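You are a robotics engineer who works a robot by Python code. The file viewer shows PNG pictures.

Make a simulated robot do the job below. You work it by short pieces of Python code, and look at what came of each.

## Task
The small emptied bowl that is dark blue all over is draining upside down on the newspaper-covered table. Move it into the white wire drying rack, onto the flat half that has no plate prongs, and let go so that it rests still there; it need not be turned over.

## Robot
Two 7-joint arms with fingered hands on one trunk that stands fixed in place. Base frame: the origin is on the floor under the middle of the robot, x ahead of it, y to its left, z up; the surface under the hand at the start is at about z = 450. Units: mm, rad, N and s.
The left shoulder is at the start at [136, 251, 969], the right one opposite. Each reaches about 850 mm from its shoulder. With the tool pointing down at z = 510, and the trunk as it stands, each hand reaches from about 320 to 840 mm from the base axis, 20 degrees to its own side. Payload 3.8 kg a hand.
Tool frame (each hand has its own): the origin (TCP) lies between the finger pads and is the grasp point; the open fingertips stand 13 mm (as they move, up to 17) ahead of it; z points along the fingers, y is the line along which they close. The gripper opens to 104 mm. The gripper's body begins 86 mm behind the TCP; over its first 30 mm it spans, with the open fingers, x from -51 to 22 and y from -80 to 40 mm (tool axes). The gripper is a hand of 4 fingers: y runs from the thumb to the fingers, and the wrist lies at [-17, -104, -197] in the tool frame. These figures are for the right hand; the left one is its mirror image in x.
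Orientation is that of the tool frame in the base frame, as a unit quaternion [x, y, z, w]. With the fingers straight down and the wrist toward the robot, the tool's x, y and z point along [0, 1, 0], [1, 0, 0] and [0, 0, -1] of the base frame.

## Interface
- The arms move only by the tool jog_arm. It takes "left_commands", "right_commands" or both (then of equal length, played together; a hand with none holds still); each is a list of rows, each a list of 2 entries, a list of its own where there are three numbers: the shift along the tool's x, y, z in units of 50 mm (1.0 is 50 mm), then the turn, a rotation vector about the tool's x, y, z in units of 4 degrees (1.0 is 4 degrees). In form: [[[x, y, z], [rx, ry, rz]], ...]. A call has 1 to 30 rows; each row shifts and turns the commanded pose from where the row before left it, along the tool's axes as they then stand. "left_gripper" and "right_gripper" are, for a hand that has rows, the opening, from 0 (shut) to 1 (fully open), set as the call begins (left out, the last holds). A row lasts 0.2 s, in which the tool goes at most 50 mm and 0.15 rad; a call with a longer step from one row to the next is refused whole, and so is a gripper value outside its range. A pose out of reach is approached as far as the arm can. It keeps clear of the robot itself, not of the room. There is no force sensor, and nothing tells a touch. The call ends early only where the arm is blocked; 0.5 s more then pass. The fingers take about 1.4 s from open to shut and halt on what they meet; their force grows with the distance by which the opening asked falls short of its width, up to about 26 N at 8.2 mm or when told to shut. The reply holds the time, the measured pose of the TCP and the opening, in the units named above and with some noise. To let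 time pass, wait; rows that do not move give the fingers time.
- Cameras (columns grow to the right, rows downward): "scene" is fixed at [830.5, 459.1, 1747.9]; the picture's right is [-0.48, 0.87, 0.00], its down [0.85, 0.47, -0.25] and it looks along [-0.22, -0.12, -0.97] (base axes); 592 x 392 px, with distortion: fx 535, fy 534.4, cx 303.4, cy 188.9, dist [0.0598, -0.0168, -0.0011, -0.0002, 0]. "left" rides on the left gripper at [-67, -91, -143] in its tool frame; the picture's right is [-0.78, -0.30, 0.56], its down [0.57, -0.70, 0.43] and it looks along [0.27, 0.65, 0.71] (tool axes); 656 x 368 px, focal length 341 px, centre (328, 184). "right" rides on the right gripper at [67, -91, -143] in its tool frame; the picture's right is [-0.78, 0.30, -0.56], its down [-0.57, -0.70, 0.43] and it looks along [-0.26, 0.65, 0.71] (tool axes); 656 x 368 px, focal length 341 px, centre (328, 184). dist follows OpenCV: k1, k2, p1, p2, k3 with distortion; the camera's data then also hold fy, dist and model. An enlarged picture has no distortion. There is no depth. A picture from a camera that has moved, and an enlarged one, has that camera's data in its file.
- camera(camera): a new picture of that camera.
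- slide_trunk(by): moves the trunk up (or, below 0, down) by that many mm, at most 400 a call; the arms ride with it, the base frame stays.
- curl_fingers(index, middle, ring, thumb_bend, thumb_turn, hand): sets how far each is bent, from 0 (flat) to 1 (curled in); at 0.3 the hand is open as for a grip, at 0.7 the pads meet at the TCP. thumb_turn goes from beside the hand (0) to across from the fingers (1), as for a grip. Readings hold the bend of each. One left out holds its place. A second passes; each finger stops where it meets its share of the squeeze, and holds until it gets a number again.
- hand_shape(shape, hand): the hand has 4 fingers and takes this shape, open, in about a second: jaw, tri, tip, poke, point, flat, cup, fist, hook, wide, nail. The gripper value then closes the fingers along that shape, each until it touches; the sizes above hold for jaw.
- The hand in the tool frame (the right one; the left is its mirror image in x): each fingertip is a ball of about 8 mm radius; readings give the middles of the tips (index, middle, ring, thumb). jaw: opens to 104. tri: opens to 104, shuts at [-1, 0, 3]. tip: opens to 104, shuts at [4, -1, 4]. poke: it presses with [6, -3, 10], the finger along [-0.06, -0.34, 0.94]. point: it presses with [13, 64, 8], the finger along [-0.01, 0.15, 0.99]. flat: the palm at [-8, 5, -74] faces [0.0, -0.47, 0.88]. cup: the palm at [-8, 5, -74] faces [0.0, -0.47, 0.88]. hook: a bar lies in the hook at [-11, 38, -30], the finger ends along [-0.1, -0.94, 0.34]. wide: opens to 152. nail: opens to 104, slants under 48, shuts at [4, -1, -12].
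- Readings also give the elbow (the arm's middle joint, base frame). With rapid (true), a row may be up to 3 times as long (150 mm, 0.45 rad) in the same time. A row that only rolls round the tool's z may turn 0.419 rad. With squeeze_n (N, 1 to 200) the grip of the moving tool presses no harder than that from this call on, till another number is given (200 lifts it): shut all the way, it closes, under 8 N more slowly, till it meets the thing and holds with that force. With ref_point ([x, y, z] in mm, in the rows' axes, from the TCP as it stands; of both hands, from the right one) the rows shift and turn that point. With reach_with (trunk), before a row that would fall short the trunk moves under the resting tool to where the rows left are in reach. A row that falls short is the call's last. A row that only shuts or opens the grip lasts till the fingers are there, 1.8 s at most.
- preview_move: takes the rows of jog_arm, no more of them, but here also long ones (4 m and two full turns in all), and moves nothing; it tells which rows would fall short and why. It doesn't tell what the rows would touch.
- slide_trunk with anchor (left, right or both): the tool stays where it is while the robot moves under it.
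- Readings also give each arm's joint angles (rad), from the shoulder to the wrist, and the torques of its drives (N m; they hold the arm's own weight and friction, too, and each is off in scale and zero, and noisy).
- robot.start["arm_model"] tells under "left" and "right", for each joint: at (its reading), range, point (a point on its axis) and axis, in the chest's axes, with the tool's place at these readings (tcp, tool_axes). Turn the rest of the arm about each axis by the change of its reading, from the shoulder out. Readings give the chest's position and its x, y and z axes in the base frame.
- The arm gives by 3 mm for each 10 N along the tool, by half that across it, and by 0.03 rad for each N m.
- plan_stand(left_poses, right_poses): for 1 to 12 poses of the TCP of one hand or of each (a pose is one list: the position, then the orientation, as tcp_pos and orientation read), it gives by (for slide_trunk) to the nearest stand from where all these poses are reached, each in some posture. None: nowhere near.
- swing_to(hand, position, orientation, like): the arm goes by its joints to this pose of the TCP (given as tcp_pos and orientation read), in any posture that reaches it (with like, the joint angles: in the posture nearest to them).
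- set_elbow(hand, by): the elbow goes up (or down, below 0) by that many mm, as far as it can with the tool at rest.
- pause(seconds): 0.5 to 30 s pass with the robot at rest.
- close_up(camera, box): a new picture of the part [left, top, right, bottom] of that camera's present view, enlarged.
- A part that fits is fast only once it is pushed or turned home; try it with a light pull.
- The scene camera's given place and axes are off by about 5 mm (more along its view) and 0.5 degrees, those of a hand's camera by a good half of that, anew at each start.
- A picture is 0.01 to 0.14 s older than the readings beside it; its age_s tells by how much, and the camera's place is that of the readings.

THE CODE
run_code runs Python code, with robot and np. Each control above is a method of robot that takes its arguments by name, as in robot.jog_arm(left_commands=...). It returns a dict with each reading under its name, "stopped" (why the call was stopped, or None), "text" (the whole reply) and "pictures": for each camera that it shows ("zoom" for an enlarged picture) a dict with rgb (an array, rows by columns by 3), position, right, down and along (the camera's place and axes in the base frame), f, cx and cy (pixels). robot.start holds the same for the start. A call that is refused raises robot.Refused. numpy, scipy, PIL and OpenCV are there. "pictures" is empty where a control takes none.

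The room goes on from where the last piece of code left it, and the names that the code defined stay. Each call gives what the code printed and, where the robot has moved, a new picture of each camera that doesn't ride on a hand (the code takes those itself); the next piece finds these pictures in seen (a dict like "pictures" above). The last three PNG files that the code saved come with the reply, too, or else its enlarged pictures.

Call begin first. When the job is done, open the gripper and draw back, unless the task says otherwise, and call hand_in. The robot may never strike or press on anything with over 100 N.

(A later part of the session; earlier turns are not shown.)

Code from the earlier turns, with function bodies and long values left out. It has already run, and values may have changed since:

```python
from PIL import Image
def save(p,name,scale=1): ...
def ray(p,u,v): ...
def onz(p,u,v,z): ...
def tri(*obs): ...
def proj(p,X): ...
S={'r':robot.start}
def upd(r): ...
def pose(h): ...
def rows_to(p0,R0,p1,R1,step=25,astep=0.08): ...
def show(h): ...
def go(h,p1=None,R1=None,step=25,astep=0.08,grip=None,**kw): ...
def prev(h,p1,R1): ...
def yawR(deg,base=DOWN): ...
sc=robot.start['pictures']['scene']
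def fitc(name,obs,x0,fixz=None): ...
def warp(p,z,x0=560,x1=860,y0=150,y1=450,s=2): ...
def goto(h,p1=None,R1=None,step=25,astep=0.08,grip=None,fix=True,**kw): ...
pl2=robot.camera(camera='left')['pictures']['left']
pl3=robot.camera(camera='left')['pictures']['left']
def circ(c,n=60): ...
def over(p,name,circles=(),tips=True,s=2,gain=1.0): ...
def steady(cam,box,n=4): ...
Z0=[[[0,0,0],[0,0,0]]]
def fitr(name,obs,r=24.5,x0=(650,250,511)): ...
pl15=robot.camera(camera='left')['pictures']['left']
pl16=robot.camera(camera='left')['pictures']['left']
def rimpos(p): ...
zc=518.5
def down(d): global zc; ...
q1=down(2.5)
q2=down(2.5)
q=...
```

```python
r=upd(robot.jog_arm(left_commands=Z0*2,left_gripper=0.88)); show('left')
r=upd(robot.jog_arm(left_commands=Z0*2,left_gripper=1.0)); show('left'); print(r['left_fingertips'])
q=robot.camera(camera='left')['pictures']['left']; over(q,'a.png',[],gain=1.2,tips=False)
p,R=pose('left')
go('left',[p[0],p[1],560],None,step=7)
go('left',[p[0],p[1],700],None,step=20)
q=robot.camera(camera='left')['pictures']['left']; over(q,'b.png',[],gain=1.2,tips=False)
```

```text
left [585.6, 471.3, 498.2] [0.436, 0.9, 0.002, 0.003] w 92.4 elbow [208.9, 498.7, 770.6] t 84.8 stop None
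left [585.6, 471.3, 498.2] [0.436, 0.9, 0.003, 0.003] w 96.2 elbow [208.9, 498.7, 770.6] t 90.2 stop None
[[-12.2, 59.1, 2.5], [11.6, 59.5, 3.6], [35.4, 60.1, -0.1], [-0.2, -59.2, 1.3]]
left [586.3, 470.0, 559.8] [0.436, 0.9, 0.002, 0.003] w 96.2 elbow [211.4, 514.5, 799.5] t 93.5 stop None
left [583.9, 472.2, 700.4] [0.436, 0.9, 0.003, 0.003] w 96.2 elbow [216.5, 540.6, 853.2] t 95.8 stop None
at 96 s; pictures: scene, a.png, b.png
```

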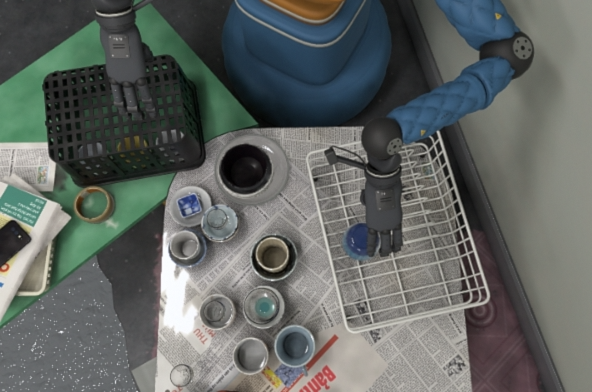

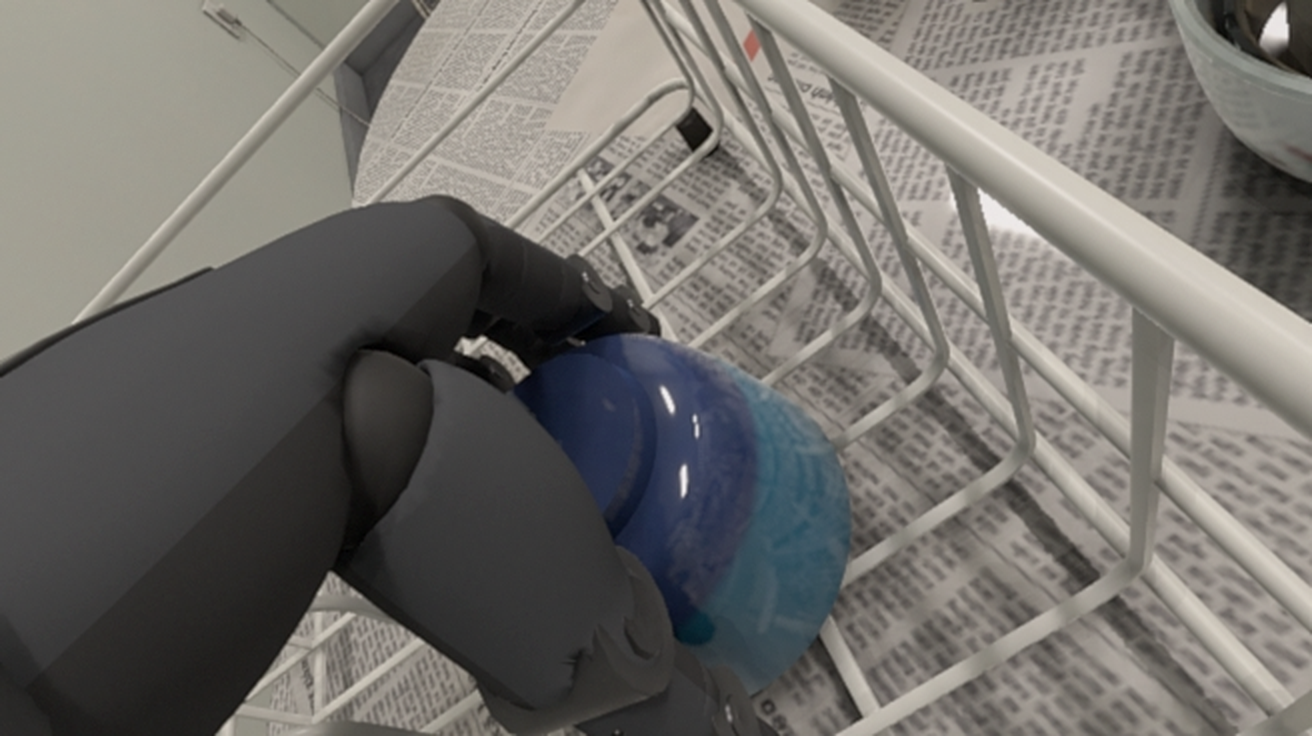

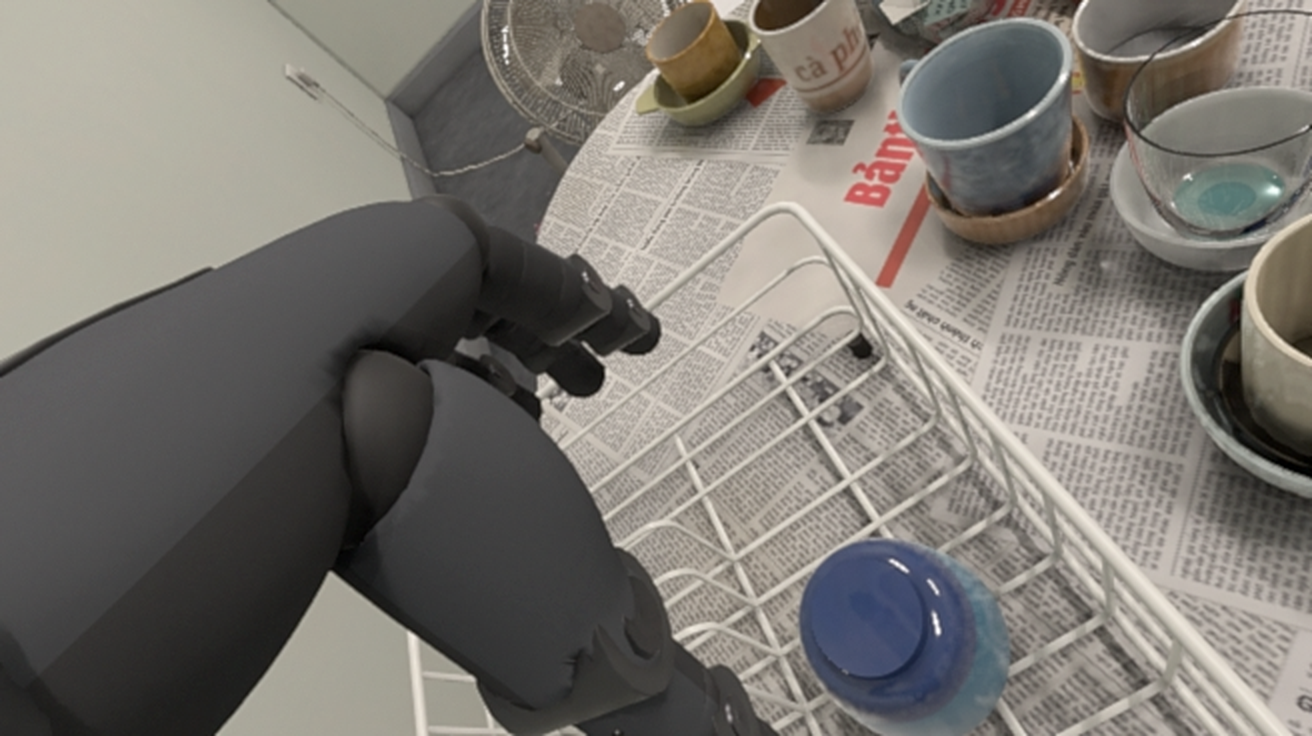

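```python
go('left',[470,400,790],yawR(15),step=20)
a=steady('scene',[300,170,440,310],1)
upd(robot.pause(seconds=3))
b=steady('scene',[300,170,440,310],1)
print('change',np.abs(a['rgb']-b['rgb']).mean())
over(b,'a.png',[],tips=False)
s1=robot.camera(camera='scene')['pictures']['scene']
A0=np.asarray(sc['rgb']).astype(float);A1=np.asarray(s1['rgb']).astype(float)
D=np.clip(np.abs(A0-A1)*3,0,255)
Image.fromarray(np.hstack([A1,D]).astype(np.uint8)).resize((1776,588)).save('b.png')
q=robot.camera(camera='left')['pictures']['left']; over(q,'c.png',[],gain=1.2,tips=False)
```

```text
left [471.0, 401.7, 788.7] [0.61, 0.793, -0.002, -0.003] w 96.2 elbow [130.7, 558.2, 1068.5] t 100.6 stop None
pos spread [0. 0. 0.] [0. 0. 0.]
pos spread [0. 0. 0.] [0. 0. 0.]
change 0.8303360612520918
at 107 s; pictures: scene, a.png, b.png, c.png
```

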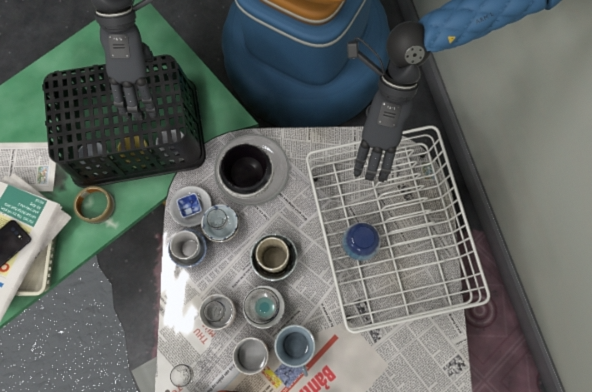

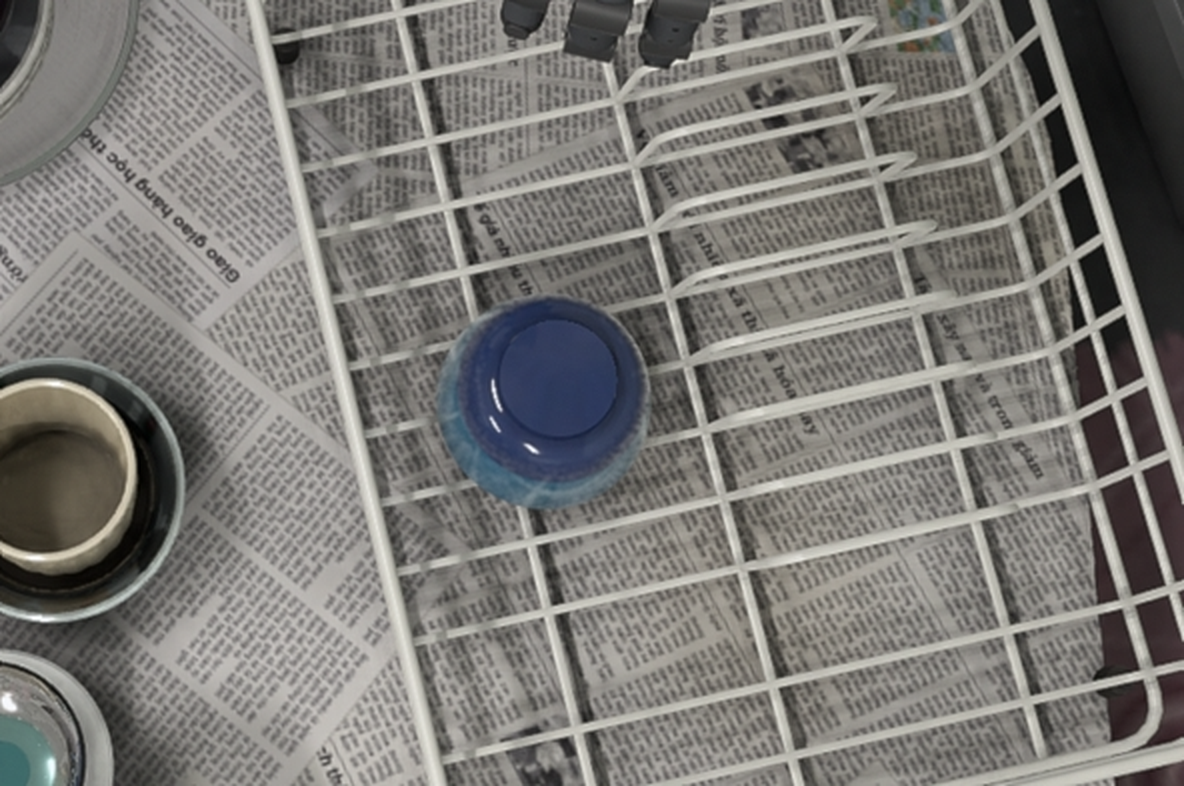

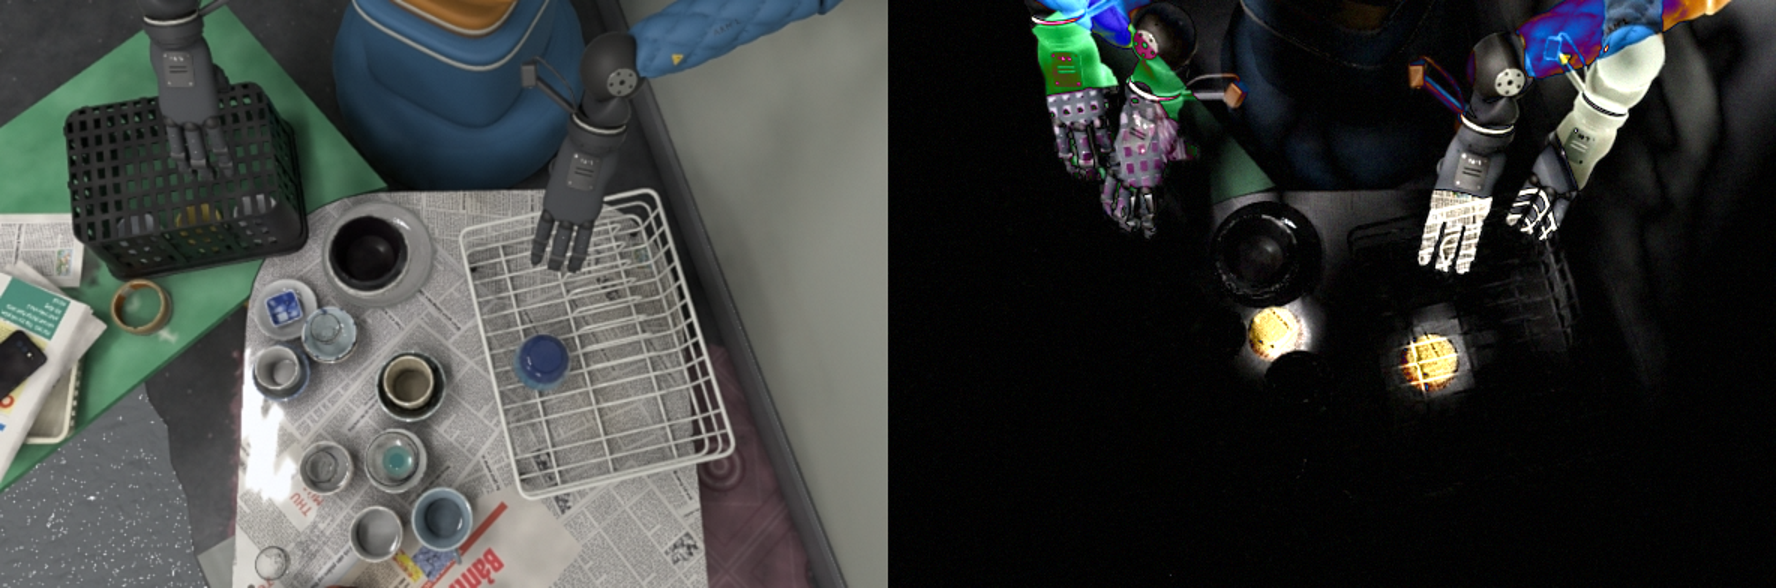

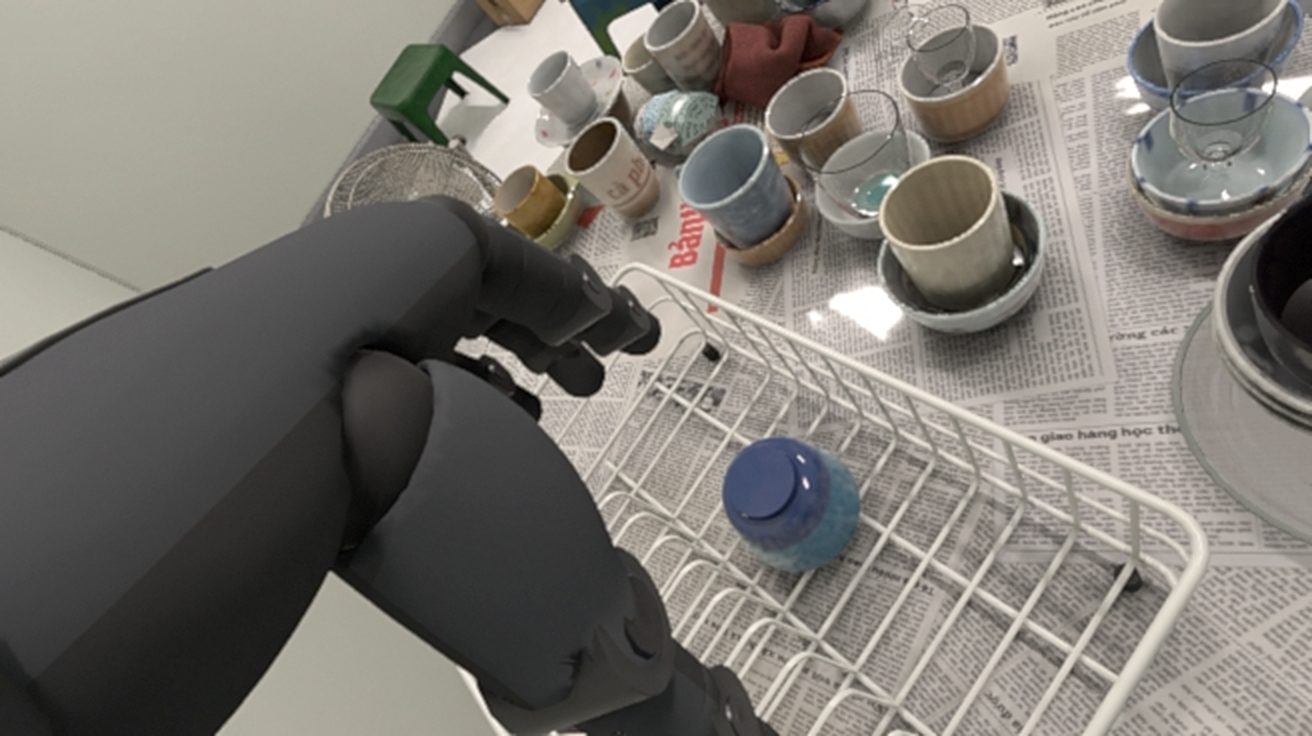

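Request:
hand_in()

```text
Handed in.
```

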